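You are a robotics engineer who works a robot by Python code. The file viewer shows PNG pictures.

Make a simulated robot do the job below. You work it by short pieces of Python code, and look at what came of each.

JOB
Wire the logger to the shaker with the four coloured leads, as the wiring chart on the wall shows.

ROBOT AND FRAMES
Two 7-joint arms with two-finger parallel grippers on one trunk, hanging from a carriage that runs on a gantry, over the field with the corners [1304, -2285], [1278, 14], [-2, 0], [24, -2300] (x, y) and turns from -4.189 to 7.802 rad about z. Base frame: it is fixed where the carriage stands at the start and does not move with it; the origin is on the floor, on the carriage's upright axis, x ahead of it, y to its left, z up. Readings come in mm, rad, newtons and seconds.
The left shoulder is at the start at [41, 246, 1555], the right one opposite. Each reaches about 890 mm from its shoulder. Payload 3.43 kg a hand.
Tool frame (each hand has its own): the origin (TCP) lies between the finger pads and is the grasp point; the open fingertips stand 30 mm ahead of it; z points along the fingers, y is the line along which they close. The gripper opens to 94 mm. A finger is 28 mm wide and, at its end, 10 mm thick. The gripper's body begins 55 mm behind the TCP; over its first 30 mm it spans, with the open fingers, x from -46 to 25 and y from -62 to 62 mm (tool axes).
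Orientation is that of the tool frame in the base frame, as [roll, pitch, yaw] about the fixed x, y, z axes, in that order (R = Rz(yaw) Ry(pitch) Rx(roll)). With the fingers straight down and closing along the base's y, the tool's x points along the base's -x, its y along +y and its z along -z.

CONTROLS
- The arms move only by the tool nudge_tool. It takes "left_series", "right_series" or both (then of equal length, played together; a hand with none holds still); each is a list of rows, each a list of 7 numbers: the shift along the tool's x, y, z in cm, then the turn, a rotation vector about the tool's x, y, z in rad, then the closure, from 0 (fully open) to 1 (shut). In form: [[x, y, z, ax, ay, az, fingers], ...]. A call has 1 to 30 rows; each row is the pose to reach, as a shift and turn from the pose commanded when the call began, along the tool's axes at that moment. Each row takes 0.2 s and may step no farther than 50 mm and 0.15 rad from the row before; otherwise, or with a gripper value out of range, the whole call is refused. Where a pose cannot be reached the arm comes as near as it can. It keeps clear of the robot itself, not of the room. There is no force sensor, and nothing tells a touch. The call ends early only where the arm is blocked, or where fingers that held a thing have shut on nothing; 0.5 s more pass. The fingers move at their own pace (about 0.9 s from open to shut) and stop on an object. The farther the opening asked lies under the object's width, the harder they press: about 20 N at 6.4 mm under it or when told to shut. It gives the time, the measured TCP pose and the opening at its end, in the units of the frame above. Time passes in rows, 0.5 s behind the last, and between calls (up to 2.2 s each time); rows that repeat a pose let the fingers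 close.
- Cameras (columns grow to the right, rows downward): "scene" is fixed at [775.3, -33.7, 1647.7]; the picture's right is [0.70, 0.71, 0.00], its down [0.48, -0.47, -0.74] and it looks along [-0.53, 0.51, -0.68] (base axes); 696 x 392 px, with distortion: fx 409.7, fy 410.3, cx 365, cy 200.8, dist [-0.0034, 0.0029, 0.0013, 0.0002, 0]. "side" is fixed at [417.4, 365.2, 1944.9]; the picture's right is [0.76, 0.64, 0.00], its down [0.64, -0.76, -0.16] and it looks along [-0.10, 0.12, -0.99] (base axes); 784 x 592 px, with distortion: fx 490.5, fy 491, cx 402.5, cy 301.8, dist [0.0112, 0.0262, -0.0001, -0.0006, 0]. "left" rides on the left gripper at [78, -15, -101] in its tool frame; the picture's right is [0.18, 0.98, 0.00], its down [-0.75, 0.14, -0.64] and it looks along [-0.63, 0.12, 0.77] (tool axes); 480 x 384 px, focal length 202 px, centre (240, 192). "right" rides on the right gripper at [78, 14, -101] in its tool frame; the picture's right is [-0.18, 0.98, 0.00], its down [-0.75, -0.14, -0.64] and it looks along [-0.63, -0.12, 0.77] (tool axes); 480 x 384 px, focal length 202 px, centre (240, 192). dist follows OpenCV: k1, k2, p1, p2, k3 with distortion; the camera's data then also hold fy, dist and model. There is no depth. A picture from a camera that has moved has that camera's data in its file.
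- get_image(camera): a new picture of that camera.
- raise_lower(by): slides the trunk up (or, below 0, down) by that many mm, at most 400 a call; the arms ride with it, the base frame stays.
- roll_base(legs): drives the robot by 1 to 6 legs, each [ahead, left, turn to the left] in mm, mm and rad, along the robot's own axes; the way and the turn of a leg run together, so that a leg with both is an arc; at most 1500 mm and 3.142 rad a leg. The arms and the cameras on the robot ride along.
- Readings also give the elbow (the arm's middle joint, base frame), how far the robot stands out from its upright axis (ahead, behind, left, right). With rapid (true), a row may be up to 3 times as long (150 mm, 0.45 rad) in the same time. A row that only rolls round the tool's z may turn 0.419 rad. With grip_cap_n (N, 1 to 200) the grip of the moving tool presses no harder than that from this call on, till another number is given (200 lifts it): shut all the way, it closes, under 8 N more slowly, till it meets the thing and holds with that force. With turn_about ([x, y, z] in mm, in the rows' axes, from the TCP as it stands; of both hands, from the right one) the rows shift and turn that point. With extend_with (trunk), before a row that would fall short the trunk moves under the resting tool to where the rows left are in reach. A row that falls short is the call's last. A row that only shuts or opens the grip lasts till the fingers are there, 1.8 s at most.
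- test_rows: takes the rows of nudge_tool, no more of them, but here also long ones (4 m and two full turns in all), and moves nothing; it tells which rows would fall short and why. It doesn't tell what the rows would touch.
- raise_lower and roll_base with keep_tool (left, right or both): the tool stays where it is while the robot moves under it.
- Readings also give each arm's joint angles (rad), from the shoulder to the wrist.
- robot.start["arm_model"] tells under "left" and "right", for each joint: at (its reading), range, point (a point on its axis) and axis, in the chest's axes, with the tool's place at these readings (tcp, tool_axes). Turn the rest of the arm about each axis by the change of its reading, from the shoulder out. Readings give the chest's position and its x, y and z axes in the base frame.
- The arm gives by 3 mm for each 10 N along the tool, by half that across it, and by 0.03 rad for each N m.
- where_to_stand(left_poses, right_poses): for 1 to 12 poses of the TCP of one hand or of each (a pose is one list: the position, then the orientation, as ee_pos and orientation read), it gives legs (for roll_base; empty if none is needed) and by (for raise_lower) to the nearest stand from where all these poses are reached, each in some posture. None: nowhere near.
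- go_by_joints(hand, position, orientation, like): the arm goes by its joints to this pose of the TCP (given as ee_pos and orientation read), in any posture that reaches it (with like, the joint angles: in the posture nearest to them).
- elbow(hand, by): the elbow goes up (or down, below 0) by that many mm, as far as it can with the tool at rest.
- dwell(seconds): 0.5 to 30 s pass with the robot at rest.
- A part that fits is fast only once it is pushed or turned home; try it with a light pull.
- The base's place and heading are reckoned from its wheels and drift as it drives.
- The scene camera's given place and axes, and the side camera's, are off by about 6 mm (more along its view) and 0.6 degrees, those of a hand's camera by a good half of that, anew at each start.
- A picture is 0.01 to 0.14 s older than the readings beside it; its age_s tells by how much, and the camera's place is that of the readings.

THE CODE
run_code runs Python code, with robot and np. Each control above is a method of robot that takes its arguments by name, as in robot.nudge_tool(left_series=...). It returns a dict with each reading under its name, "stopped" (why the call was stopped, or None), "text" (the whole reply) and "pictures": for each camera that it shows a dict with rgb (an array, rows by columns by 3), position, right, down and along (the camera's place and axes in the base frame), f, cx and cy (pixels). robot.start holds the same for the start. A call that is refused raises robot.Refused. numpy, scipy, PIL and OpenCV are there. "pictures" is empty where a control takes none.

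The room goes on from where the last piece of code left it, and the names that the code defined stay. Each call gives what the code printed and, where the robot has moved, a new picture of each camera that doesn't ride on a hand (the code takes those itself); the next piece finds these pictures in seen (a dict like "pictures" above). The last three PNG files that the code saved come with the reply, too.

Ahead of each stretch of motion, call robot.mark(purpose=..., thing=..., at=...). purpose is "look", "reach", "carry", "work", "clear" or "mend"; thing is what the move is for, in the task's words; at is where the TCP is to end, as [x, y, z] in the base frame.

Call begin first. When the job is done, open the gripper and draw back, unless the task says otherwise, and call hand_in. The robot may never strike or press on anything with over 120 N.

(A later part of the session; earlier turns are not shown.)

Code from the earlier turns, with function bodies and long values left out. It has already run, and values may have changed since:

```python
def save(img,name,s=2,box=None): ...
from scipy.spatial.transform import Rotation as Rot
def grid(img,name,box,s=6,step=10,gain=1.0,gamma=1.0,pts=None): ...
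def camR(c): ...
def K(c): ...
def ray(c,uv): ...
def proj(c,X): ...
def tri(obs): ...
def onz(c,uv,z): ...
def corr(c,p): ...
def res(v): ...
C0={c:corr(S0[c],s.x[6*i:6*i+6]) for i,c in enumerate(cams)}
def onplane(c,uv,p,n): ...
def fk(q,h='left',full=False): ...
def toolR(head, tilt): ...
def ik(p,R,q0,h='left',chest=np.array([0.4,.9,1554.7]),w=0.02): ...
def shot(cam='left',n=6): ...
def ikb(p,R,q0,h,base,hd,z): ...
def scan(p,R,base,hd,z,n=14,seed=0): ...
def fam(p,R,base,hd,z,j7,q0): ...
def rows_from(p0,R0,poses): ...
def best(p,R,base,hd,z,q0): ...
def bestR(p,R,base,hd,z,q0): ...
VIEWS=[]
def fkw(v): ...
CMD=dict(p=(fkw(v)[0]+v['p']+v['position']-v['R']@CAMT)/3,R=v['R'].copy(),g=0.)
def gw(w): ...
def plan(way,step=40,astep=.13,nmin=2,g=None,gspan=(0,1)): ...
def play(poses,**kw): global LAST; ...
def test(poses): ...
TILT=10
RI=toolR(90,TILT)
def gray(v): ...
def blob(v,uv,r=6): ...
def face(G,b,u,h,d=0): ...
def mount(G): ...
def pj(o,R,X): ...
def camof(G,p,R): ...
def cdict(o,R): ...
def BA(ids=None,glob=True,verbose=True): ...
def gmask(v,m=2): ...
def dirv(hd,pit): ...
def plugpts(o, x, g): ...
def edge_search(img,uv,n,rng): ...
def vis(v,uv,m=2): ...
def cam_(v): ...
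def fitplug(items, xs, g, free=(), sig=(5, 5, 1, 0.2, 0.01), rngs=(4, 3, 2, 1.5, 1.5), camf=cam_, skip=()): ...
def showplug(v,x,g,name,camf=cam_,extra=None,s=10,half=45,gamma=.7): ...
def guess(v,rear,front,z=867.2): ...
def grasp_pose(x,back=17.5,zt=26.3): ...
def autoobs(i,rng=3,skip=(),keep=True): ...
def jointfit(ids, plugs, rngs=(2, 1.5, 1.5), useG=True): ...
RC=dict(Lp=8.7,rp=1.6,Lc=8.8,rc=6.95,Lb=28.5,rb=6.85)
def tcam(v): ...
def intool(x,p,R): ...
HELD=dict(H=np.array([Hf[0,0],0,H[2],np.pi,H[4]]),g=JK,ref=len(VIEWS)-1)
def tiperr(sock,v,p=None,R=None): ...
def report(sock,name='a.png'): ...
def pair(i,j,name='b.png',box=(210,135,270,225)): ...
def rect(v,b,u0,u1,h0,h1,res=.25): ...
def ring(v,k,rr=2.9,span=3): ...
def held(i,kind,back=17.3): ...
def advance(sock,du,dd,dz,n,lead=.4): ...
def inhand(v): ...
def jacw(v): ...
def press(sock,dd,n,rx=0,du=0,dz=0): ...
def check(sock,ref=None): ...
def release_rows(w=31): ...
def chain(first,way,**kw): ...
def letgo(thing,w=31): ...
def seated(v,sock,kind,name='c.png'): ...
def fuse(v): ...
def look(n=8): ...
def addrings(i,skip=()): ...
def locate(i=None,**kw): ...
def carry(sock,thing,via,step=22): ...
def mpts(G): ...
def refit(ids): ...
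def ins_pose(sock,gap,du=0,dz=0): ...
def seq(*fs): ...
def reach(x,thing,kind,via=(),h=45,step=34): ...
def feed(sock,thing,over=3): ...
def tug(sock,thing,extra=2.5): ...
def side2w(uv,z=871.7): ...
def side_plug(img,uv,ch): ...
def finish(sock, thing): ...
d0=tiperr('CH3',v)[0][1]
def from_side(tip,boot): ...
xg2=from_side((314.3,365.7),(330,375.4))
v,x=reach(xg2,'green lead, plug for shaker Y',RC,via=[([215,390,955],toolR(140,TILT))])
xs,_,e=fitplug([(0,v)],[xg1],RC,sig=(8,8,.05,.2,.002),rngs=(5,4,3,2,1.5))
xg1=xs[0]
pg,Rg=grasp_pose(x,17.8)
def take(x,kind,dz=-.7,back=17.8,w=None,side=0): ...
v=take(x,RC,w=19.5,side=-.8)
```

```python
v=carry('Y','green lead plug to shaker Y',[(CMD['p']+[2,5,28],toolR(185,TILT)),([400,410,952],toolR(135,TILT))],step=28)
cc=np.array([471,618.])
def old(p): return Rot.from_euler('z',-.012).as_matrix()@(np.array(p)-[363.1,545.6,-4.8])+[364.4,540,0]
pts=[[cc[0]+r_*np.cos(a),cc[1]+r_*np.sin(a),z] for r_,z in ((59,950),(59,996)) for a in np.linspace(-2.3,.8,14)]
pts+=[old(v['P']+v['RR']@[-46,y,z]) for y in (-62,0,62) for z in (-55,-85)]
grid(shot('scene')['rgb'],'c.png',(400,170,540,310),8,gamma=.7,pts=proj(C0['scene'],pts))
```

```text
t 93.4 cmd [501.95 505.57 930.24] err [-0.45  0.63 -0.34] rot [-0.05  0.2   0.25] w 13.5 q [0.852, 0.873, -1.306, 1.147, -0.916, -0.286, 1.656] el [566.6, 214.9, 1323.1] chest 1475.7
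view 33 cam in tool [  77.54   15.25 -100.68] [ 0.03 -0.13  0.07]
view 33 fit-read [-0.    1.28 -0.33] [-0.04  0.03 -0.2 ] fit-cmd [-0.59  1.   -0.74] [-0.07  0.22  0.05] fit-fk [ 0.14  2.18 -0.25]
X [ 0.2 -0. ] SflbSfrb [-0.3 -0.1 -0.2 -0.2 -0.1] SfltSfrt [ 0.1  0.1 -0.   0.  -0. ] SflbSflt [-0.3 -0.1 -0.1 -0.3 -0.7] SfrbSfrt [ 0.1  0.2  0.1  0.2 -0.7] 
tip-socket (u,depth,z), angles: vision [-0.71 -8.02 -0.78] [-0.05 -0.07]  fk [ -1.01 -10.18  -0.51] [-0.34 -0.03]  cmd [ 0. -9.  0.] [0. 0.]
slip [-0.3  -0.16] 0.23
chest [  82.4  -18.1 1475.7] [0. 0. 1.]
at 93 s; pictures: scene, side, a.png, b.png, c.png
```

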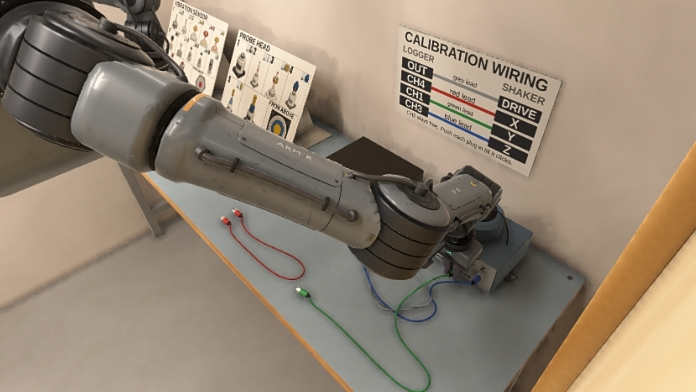

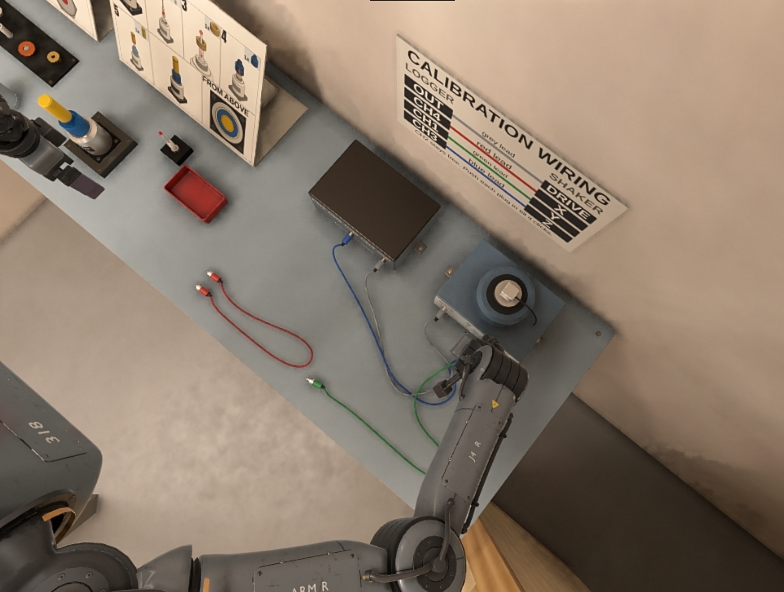

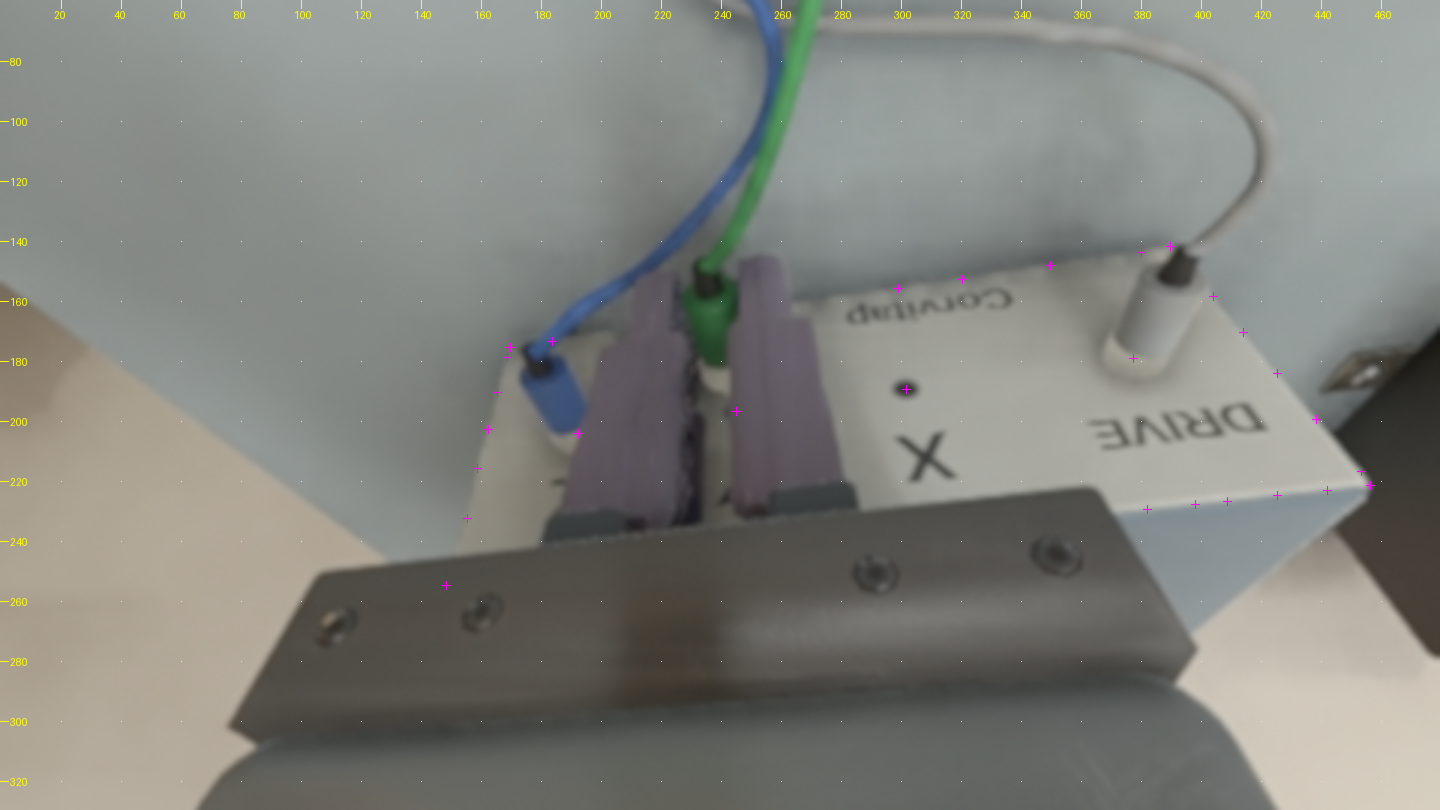

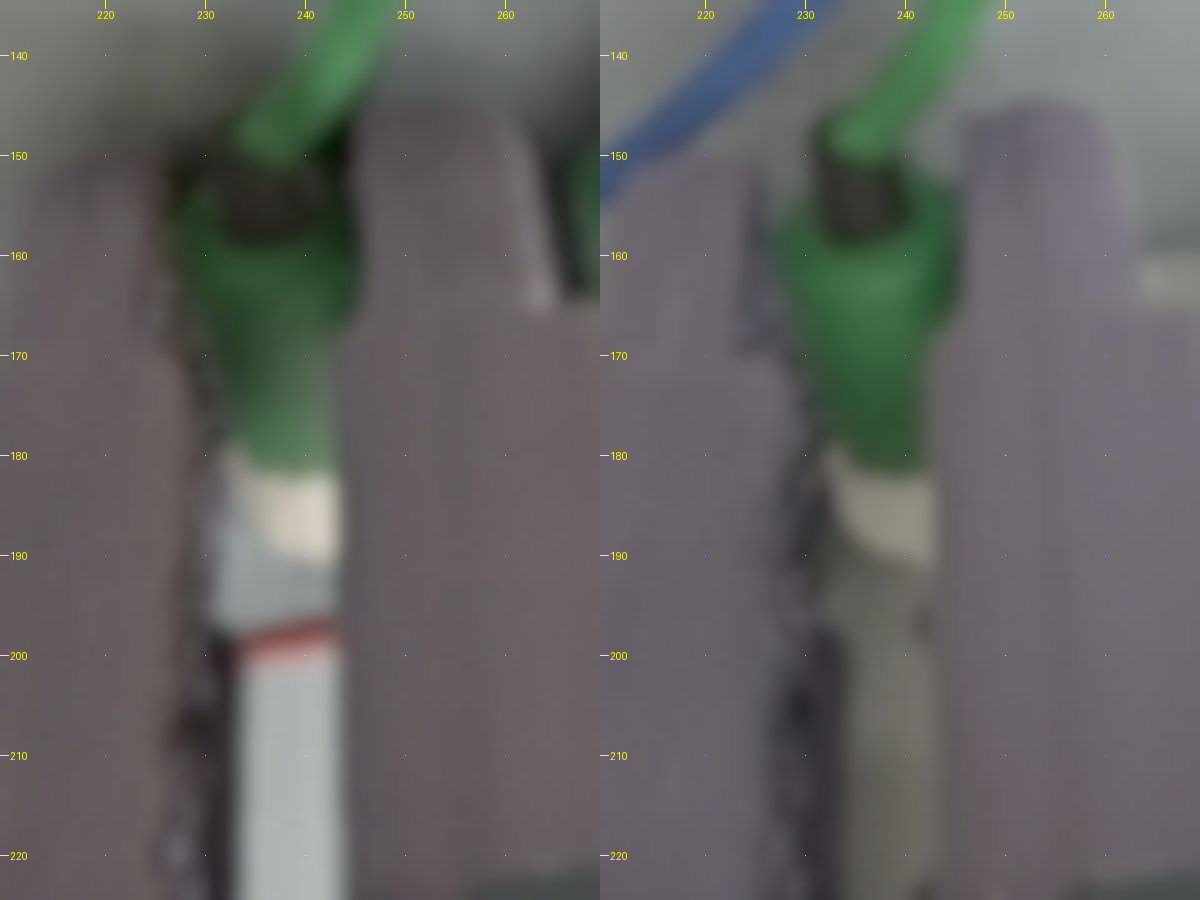

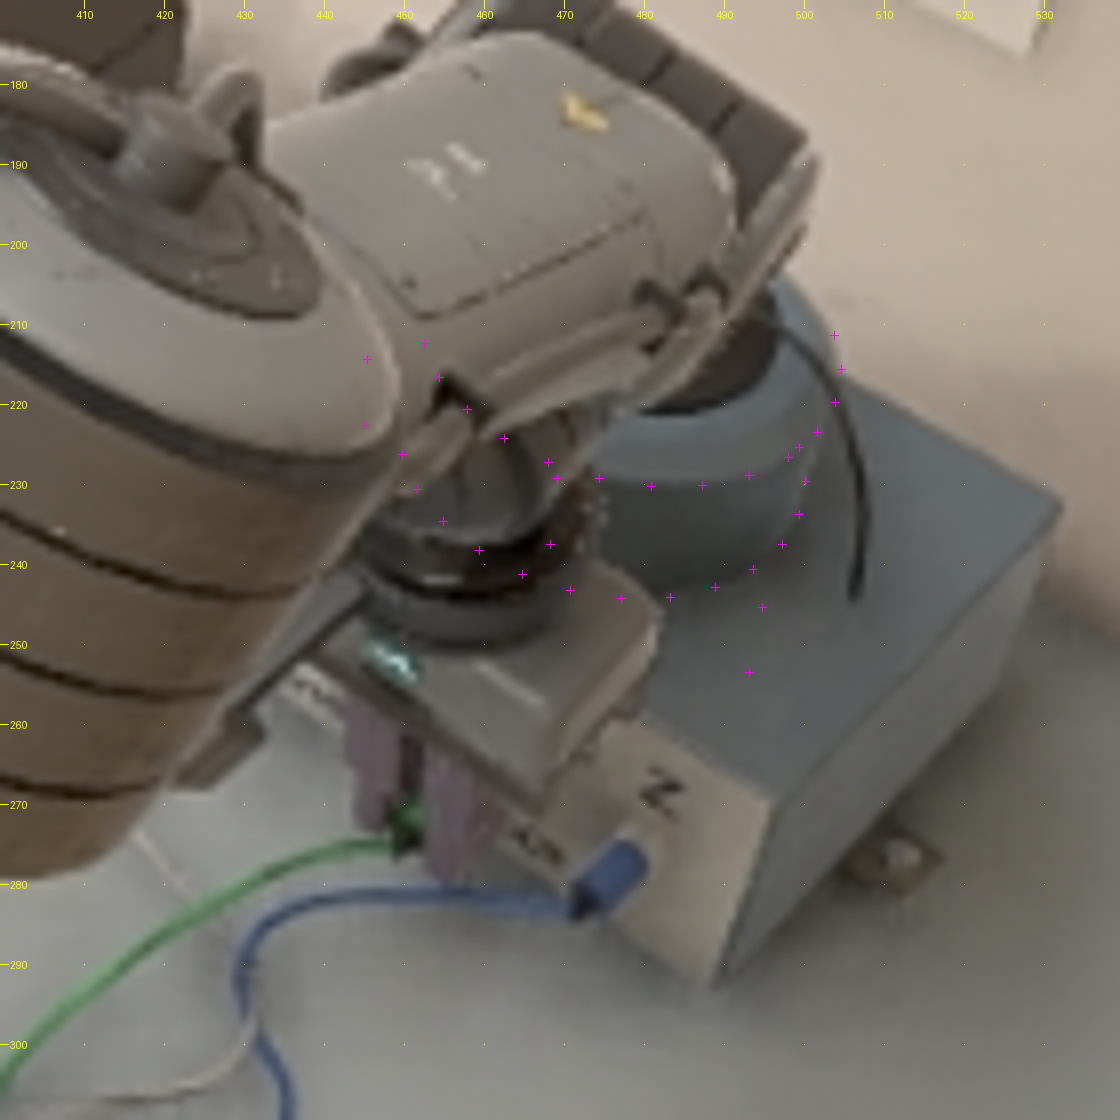

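```python
v=feed('Y','push green plug into shaker Y',over=4)
v=finish('Y','')
```

```text
t 95.3 cmd [502.39 527.46 931.1 ] err [ 0.21 -5.36 -0.3 ] rot [-0.46  0.02  0.1 ] w 13.5 q [0.883, 0.819, -1.306, 1.051, -0.934, -0.274, 1.625] el [553.8, 227.6, 1320.7] chest 1475.7
view 34 cam in tool [  76.     16.92 -101.79] [ 0.07  0.01 -0.01]
view 34 fit-read [-0.75  1.42 -0.21] [-0.05  0.01 -0.14] fit-cmd [-0.51 -4.27 -1.01] [-0.6  -0.07 -0.05] fit-fk [-0.78  1.74  0.3 ]
X [ 0.2 -0.1] SflbSfrb [-0.3  0.   0.1 -0.   0.2] SfltSfrt [ 0.  -0.  -0.   0.   0.1] SflbSflt [ 0.1  0.  -0.  -0.5 -0.5] SfrbSfrt [ 0.4  0.2 -0.  -0.  -0.4] 
tip-socket (u,depth,z), angles: vision [ 0.19  8.49 -0.32] [ 0.05 -0.3 ]  fk [ 0.94  6.73 -0.62] [-0.09 -0.3 ]  cmd [ 0.71 13.02  1.02] [-0.   0.3]
slip [-0.23 -0.33] 0.23
chest [  82.8  -18.1 1475.7] [0. 0. 1.]
trunk tilt [0.0001, 0.0011, 1.0]
t 96.3 cmd [502.31 533.74 931.12] err [ -1.11 -10.54  -1.62] rot [-1.3   0.03  0.28] w 13.5 q [0.887, 0.813, -1.304, 1.038, -0.934, -0.267, 1.614] el [549.8, 228.9, 1320.5] chest 1476.5
view 35 cam in tool [  77.97   13.95 -101.72] [0.19 0.07 0.03]
view 35 fit-read [ 0.28  0.98 -0.11] [-0.01  0.07 -0.14] fit-cmd [-0.36 -9.58 -1.12] [-1.42  0.04  0.13] fit-fk [-0.19  1.   -0.71]
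X [ 0.1 -0.1] SflbSfrb [-0.4  0.2 -0.  -0.2  0.2] SfltSfrt [0.1 0.  0.  0.1 0.2] SflbSflt [ 0.2 -0.1  0.  -0.6 -0.5] SfrbSfrt [ 0.4  0.  -0.   0.  -0.2] 
tip-socket (u,depth,z), angles: vision [ 0.13  9.52 -0.34] [-0.13 -0.17]  fk [0.2  8.49 0.34] [-0.34 -0.22]  cmd [ 0.7  19.71  1.57] [-0.    1.25]
slip [-0.34 -0.21] 0.23
chest [  82.4  -18.8 1476.5] [0. 0. 1.]
trunk tilt [0.0002, 0.0024, 1.0]
at 96 s; pictures: scene, side, a.png, b.png
```

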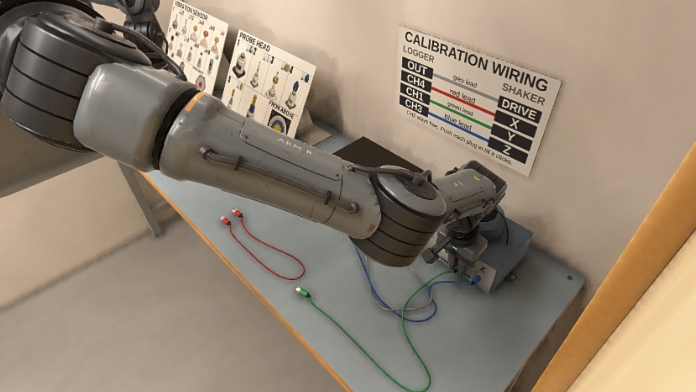

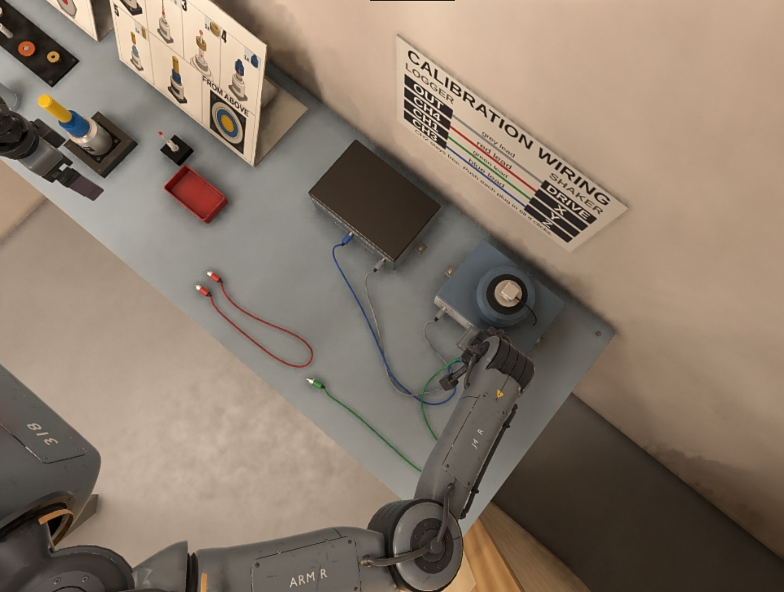

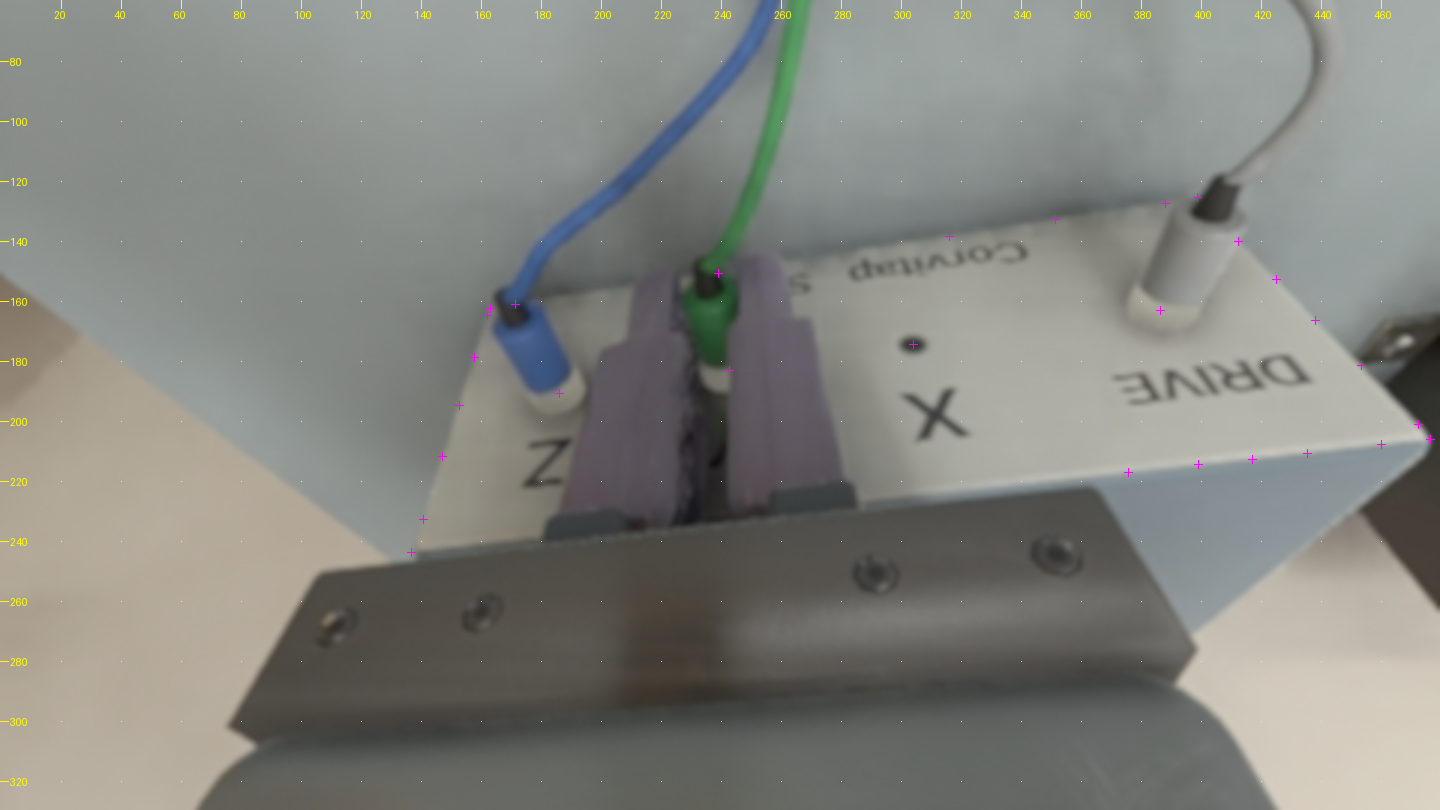

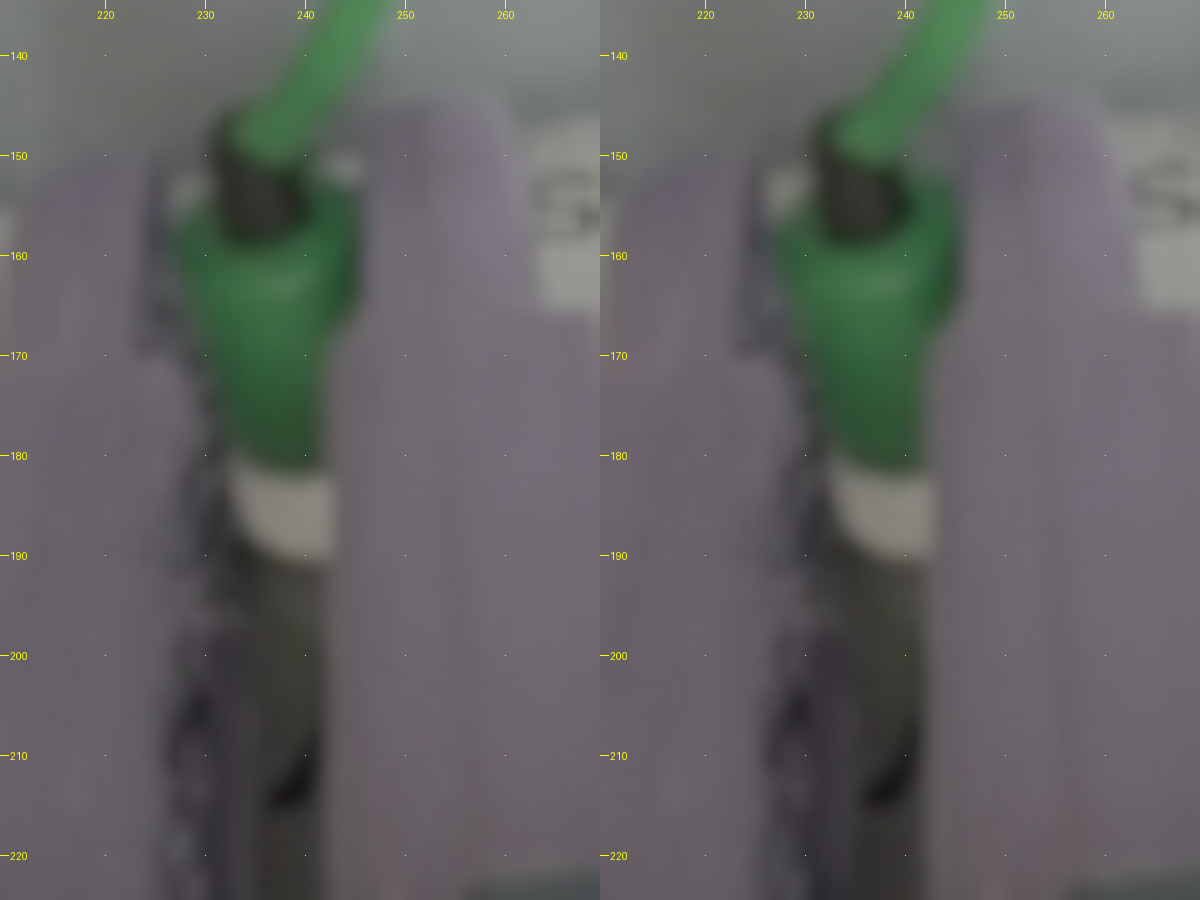

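```python
d0=tiperr('Y',v)[0][1]
v=tug('Y','light pull on green plug in Y',extra=0)
assert tiperr('Y',v)[0][1]>d0-.6 and v['cax'][2][1]<-.0004
letgo('green plug in Y',w=28)
v,x=reach(xg1,'green lead, plug for logger CH1',RC,via=[([410,395,962],toolR(135,TILT))])
pg,Rg=grasp_pose(x,17.8)
test([(pg,Rg),(pg+[-10,2,28],Rg),([150,370,942],toolR(140,TILT)),([40,481,931],RI),([40,532,931],RI)])
```

```text
t 97.6 cmd [502.49 519.35 930.96] err [-1.49  3.65 -1.16] rot [ 0.28 -0.04  0.04] w 13.5 q [0.876, 0.822, -1.297, 1.054, -0.939, -0.276, 1.627] el [554.2, 224.5, 1320.7] chest 1474.9
view 36 cam in tool [  77.23   14.54 -101.32] [0.03 0.02 0.1 ]
view 36 fit-read [0.19 1.36 0.57] [ 0.01  0.08 -0.15] fit-cmd [-0.8   4.77 -0.82] [ 0.17  0.04 -0.22] fit-fk [-0.31  1.61  0.8 ]
X [ 0.1 -0.2] SflbSfrb [-0.   0.  -0.1  0.2  0.3] SfltSfrt [0.1 0.1 0.1 0.2 0. ] SflbSflt [ 0.3  0.  -0.1 -0.4 -0.5] SfrbSfrt [ 0.3  0.1 -0.  -0.2 -0.2] 
tip-socket (u,depth,z), angles: vision [ 0.07  9.41 -0.28] [ 0.22 -0.33]  fk [ 0.37  7.75 -1.14] [ 0.16 -0.44]  cmd [0.71 4.55 0.45] [-0.  -0.5]
slip [-0.3  -0.27] 0.25
chest [  81.7  -15.8 1474.9] [ 0. -0.  1.]
trunk tilt [0.0003, -0.001, 1.0] depth change -0.10855378740766497
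t 98.6 cmd [502.49 519.35 930.96] err [0.61 0.15 0.64] rot [ 0.23 -0.15 -0.1 ] w 28.2 q [0.873, 0.833, -1.295, 1.073, -0.937, -0.281, 1.634] el [562.3, 224.3, 1320.6] chest 1475.0
t 103.3 cmd [296.62 245.04 937.15] err [-0.02  0.06  0.55] rot [ 0.12 -0.13 -0.2 ] w 28.2 q [0.745, 0.991, -1.6, 2.009, -0.901, -0.545, 0.569] el [594.4, 168.5, 1320.4] chest 1474.5
view 37 cam in tool [ 76.7   13.79 -99.72] [ 0.12 -0.19 -0.08]
ring CH2 [-165.62   42.66] 7.4
ring CH1 [-211.43   42.76] 5.0
view 37 fit-read [-0.48 -0.01 -0.08] [ 0.04 -0.02  0.07] fit-cmd [-0.35  0.3   0.1 ] [ 0.19 -0.1  -0.07] fit-fk [-0.63 -0.27  0.28]
CH2 [-0.2 -0.1] CH1 [ 0.  -0.1] LflbLfrb [-0.  -0.  -0.   0.1  0.4] LflbLflt [0.2 0.2 0.2 0.1 0.3] 
[[267.58 238.8  866.94 194.34   0.02]] 0.45632299337802035
every row is in reach
at 103 s; pictures: scene, side, a.png, b.png
```

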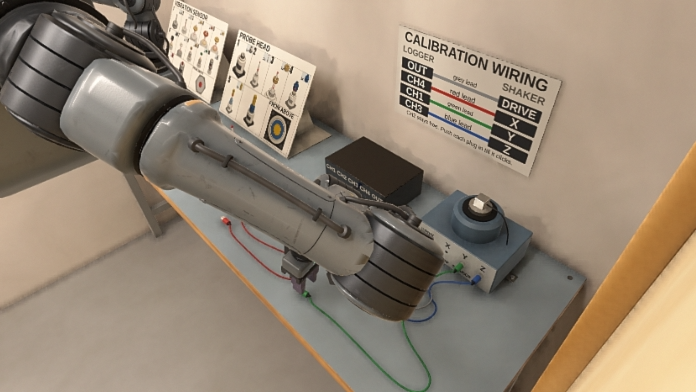

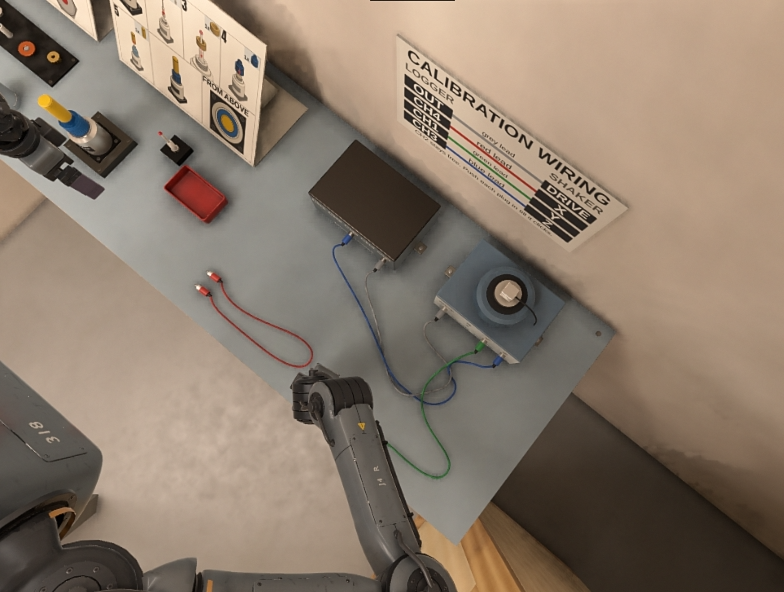

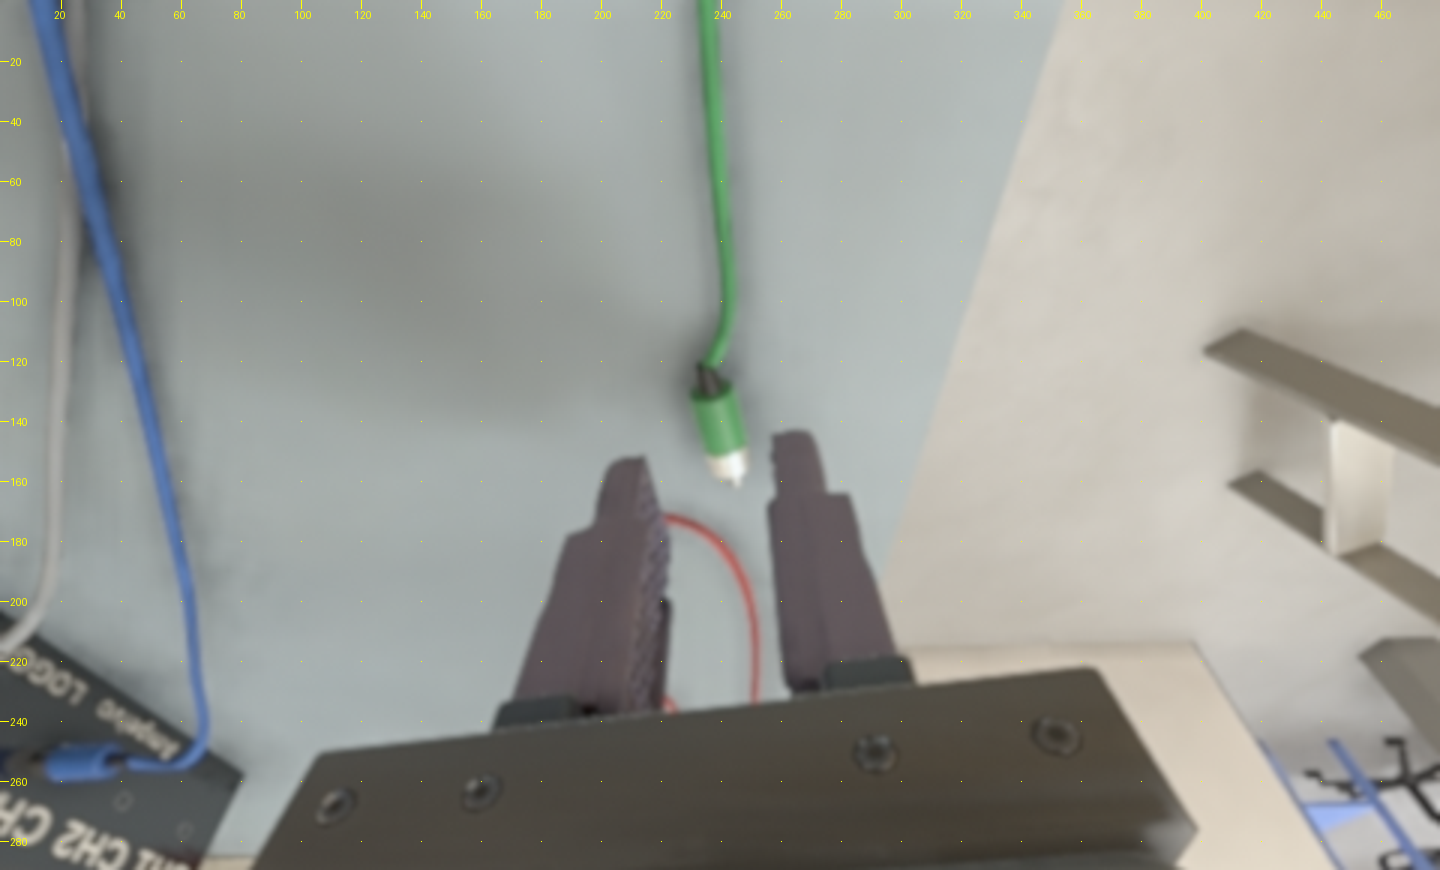

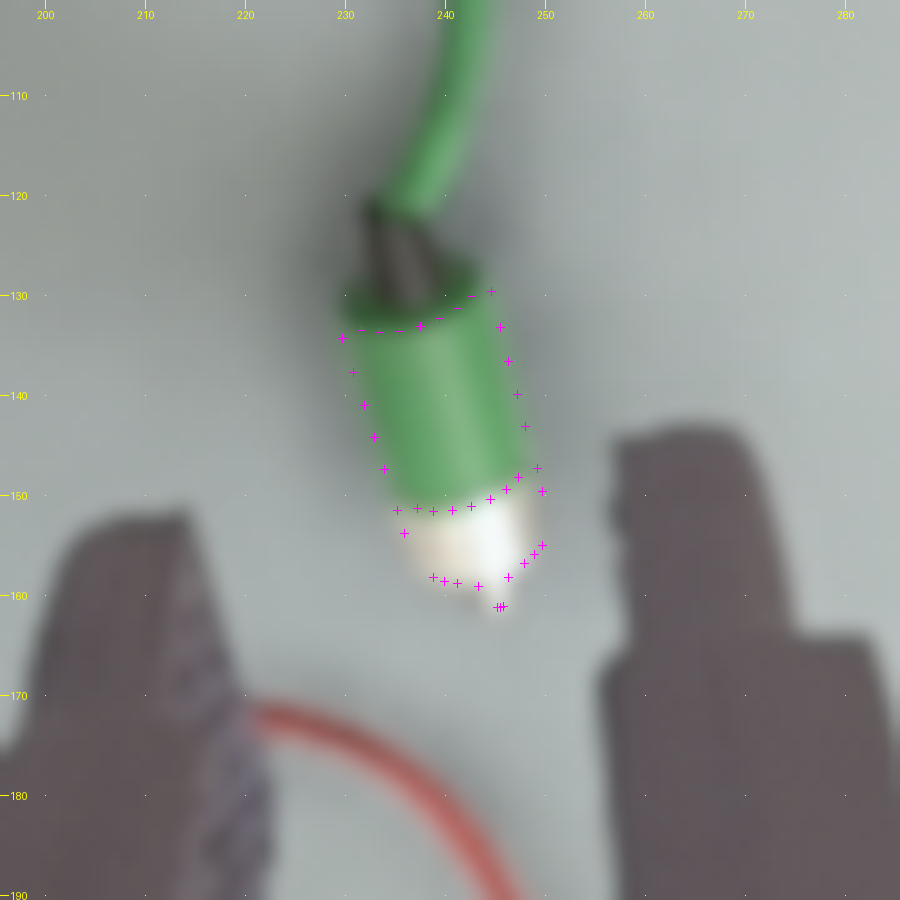

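```python
v=take(x,RC)
H=HELD['H'];assert 12.5<v['w']<14.5 and -20.5<H[0]<-15.5 and H[2]<30.3
v=carry('CH1','green lead plug to logger CH1',[(CMD['p']+[-4,8,28],toolR(190,TILT)),([185,385,942],toolR(140,TILT))],step=28)
```

```text
t 105.4 cmd [289.43 244.18 892.03] err [ 0.47 -0.38  0.97] rot [ 0.05 -0.08  0.05] w 13.5 q [0.693, 0.911, -1.63, 1.866, -0.805, -0.538, 0.421] el [576.9, 172.6, 1296.6] chest 1473.7
view 38 cam in tool [  76.31   12.7  -100.24] [ 0.02 -0.03 -0.04]
ring CH1 [-211.45   43.12] 7.3
view 38 fit-read [-0.27  0.42  0.04] [-0.02 -0.03  0.02] fit-cmd [-0.63  0.13  0.03] [ 0.07 -0.14  0.1 ] fit-fk [0.55 0.32 1.02]
CH1 [-0.1 -0.2] LflbLfrb [ 0.  -0.   0.1  0.2  0.1] LflbLflt [ 0.1  0.2  0.2 -0.2  0. ] 
held [-17.8    0.    28.59 180.01   9.84] y -0.2659214495283424 0.14245735785430336
t 110.3 cmd [ 40.08 499.58 929.9 ] err [ 0.02 -0.28 -1.4 ] rot [0.01 0.26 0.12] w 13.4 q [0.866, -0.059, -1.241, 0.799, -1.023, -0.805, 2.025] el [277.4, 287.1, 1264.8] chest 1476.0
view 39 cam in tool [  77.02   15.65 -101.61] [ 0.07 -0.18  0.03]
ring CH4 [-69.52  41.71] 7.8
view 39 fit-read [-0.48  0.36 -0.21] [0.   0.03 0.08] fit-cmd [-0.56  0.42 -0.79] [0.05 0.27 0.14] fit-fk [-0.38  0.01 -1.03]
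CH4 [-0.3 -0. ] LflbLfrb [ 0.1 -0.  -0.2 -0.1 -0.3] LfrbLfrt [ 0.4  0.7 -0.2  0.1  0.2] 
tip-socket (u,depth,z), angles: vision [-0.75 -8.55 -0.76] [-0.14  0.05]  fk [-0.29 -8.56  0.27] [-0.01  0.06]  cmd [ 0. -9.  0.] [0. 0.]
slip [-0.91  0.97] 0.25
chest [  82.3  -17.4 1476. ] [-0.  0.  1.]
at 110 s; pictures: scene, side, a.png, b.png
```

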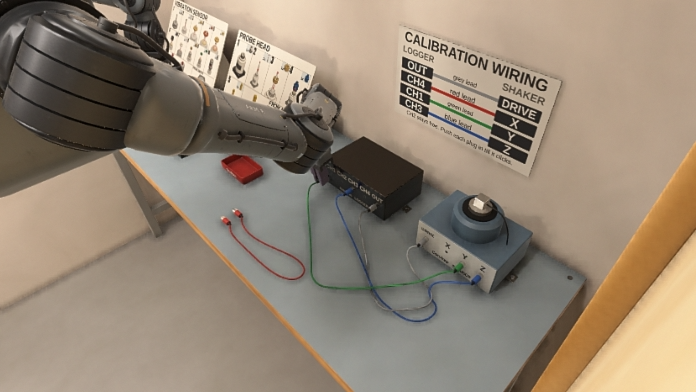

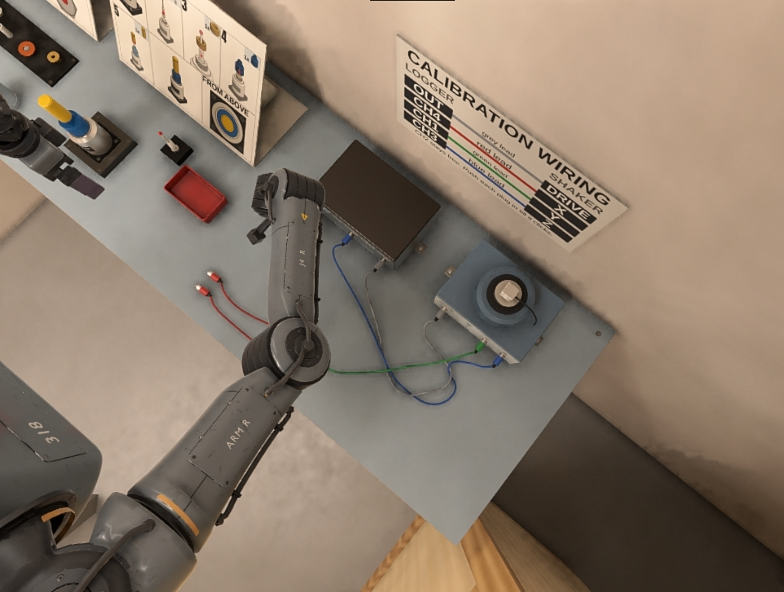

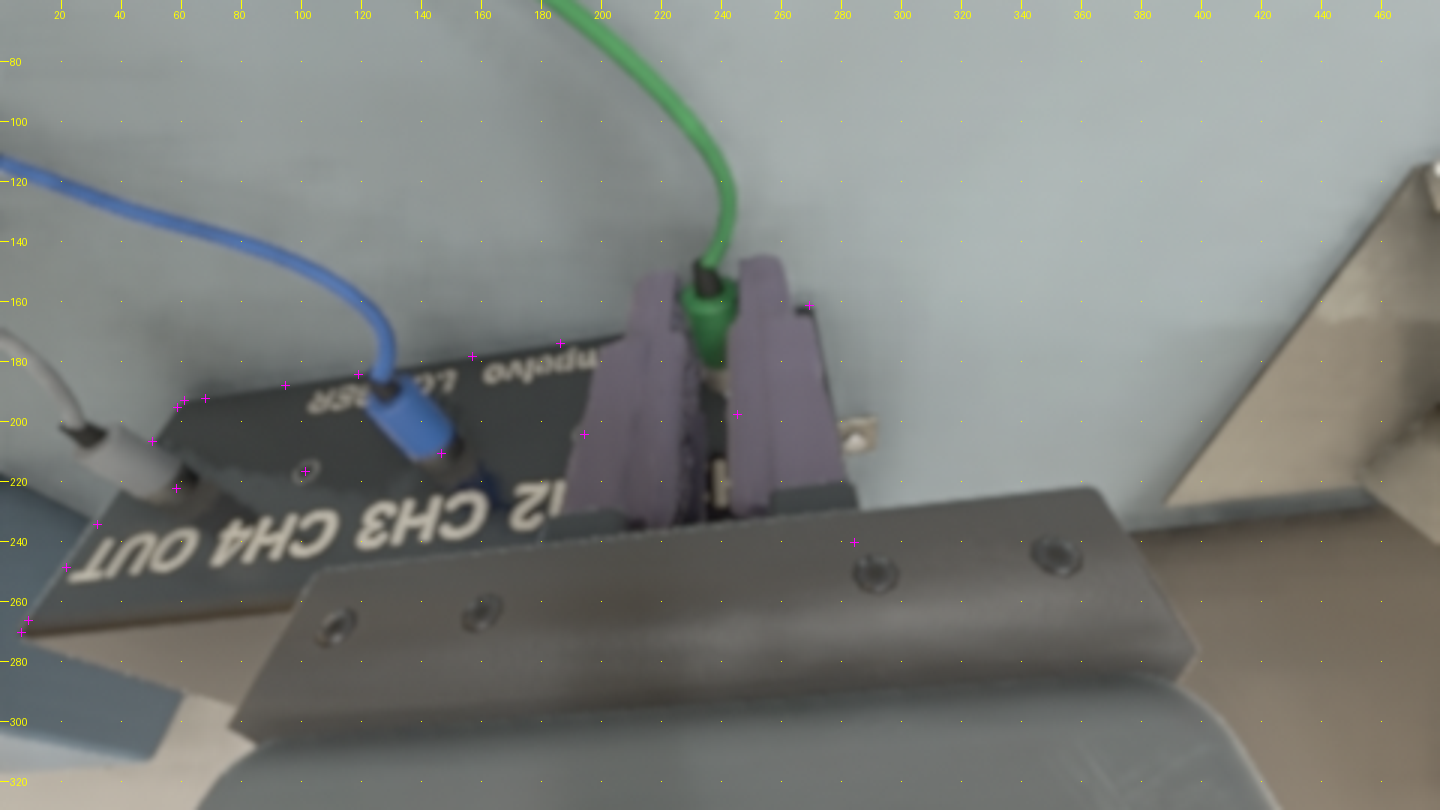

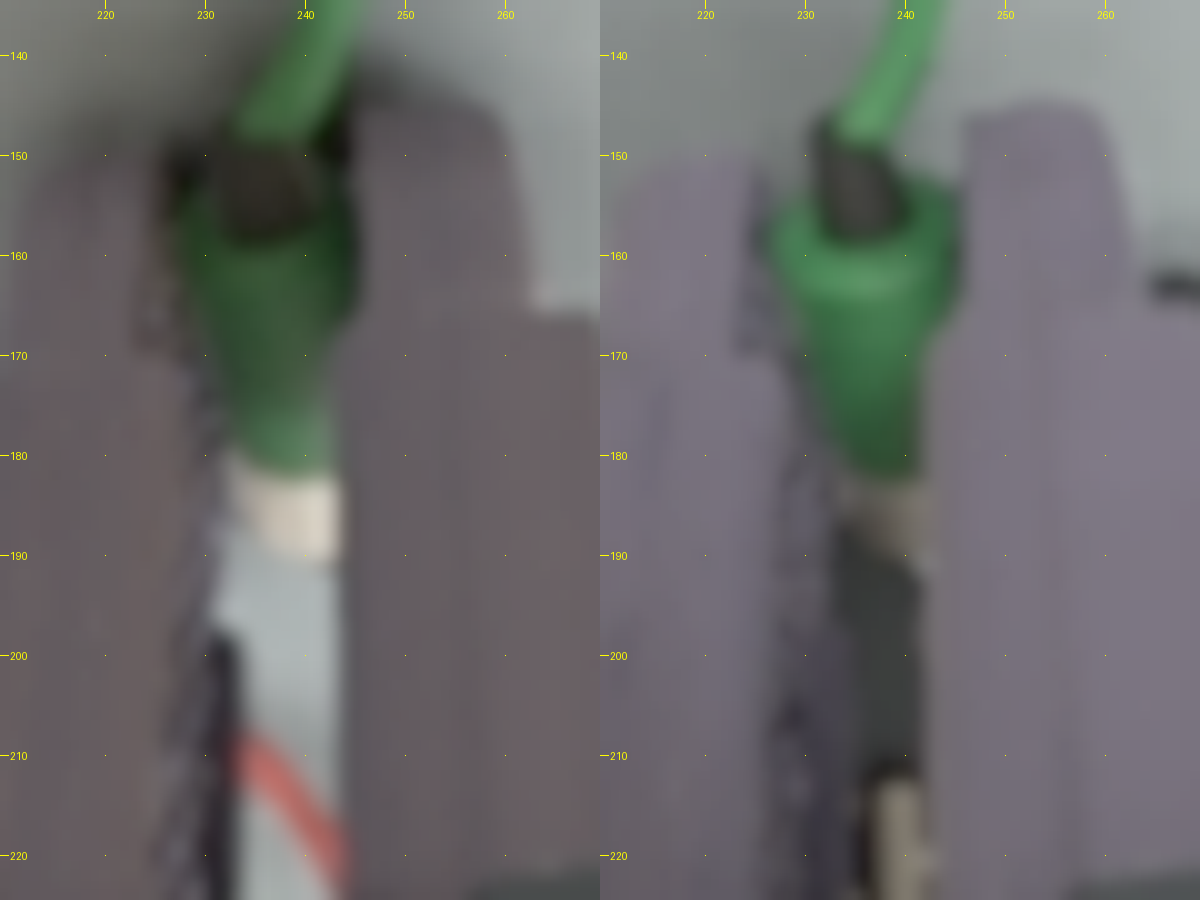

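```python
v=feed('CH1','push green plug into logger CH1',over=4)
v=finish('CH1','')
```

```text
t 112.6 cmd [ 40.53 522.01 930.74] err [-0.63 -4.61 -1.14] rot [-0.69  0.14  0.1 ] w 13.4 q [0.901, -0.11, -1.227, 0.668, -0.995, -0.763, 1.948] el [257.6, 290.4, 1274.2] chest 1475.7
view 40 cam in tool [  77.21   16.23 -100.51] [-0.05  0.09 -0.03]
ring CH4 [-69.61  41.27] 7.9
view 40 fit-read [-0.   -0.23 -0.51] [-0.01 -0.    0.01] fit-cmd [-0.98 -5.09 -1.23] [-0.8   0.16  0.12] fit-fk [ 0.35  0.02 -0.93]
CH4 [-0.4 -0. ] LflbLfrb [-0.2 -0.1 -0.1 -0.3 -0.3] LfrbLfrt [ 0.5  0.5  0.4 -0.2  0.1] 
tip-socket (u,depth,z), angles: vision [-0.43  8.12 -0.66] [-0.12 -0.5 ]  fk [-0.77  8.11  0.29] [-0.1  -0.47]  cmd [ 0.75 13.55  1.  ] [-0.   0.3]
slip [-0.95  1.22] 0.26
chest [  81.5  -18.3 1475.7] [-0.  0.  1.]
trunk tilt [-0.0002, 0.0012, 1.0]
t 113.6 cmd [ 40.44 528.29 930.76] err [ -0.54 -10.09  -1.16] rot [-1.24 -0.2   0.04] w 13.4 q [0.902, -0.115, -1.234, 0.661, -0.983, -0.768, 1.941] el [256.4, 290.2, 1277.0] chest 1476.5
view 41 cam in tool [  77.75   15.63 -101.56] [-0.03 -0.12 -0.08]
ring CH4 [-69.37  41.47] 7.4
view 41 fit-read [-0.93  0.41 -0.23] [0.01 0.05 0.09] fit-cmd [ -0.97 -10.2   -1.29] [-1.23 -0.18  0.2 ] fit-fk [-1.43  0.93 -0.33]
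CH4 [-0.2 -0.1] LflbLfrb [-0.  -0.  -0.1 -0.3 -0.2] LfrbLfrt [ 0.6  0.6  0.4 -0.2 -0.1] 
tip-socket (u,depth,z), angles: vision [-0.4   9.51 -0.41] [-0.2   0.02]  fk [ 1.07  8.56 -0.1 ] [-0.19 -0.  ]  cmd [ 0.75 20.24  1.55] [-0.    1.25]
slip [-0.98  0.99] 0.16
chest [  83.4  -19.  1476.5] [-0.  0.  1.]
trunk tilt [-0.0003, 0.0024, 1.0]
at 114 s; pictures: scene, side, a.png, b.png
```

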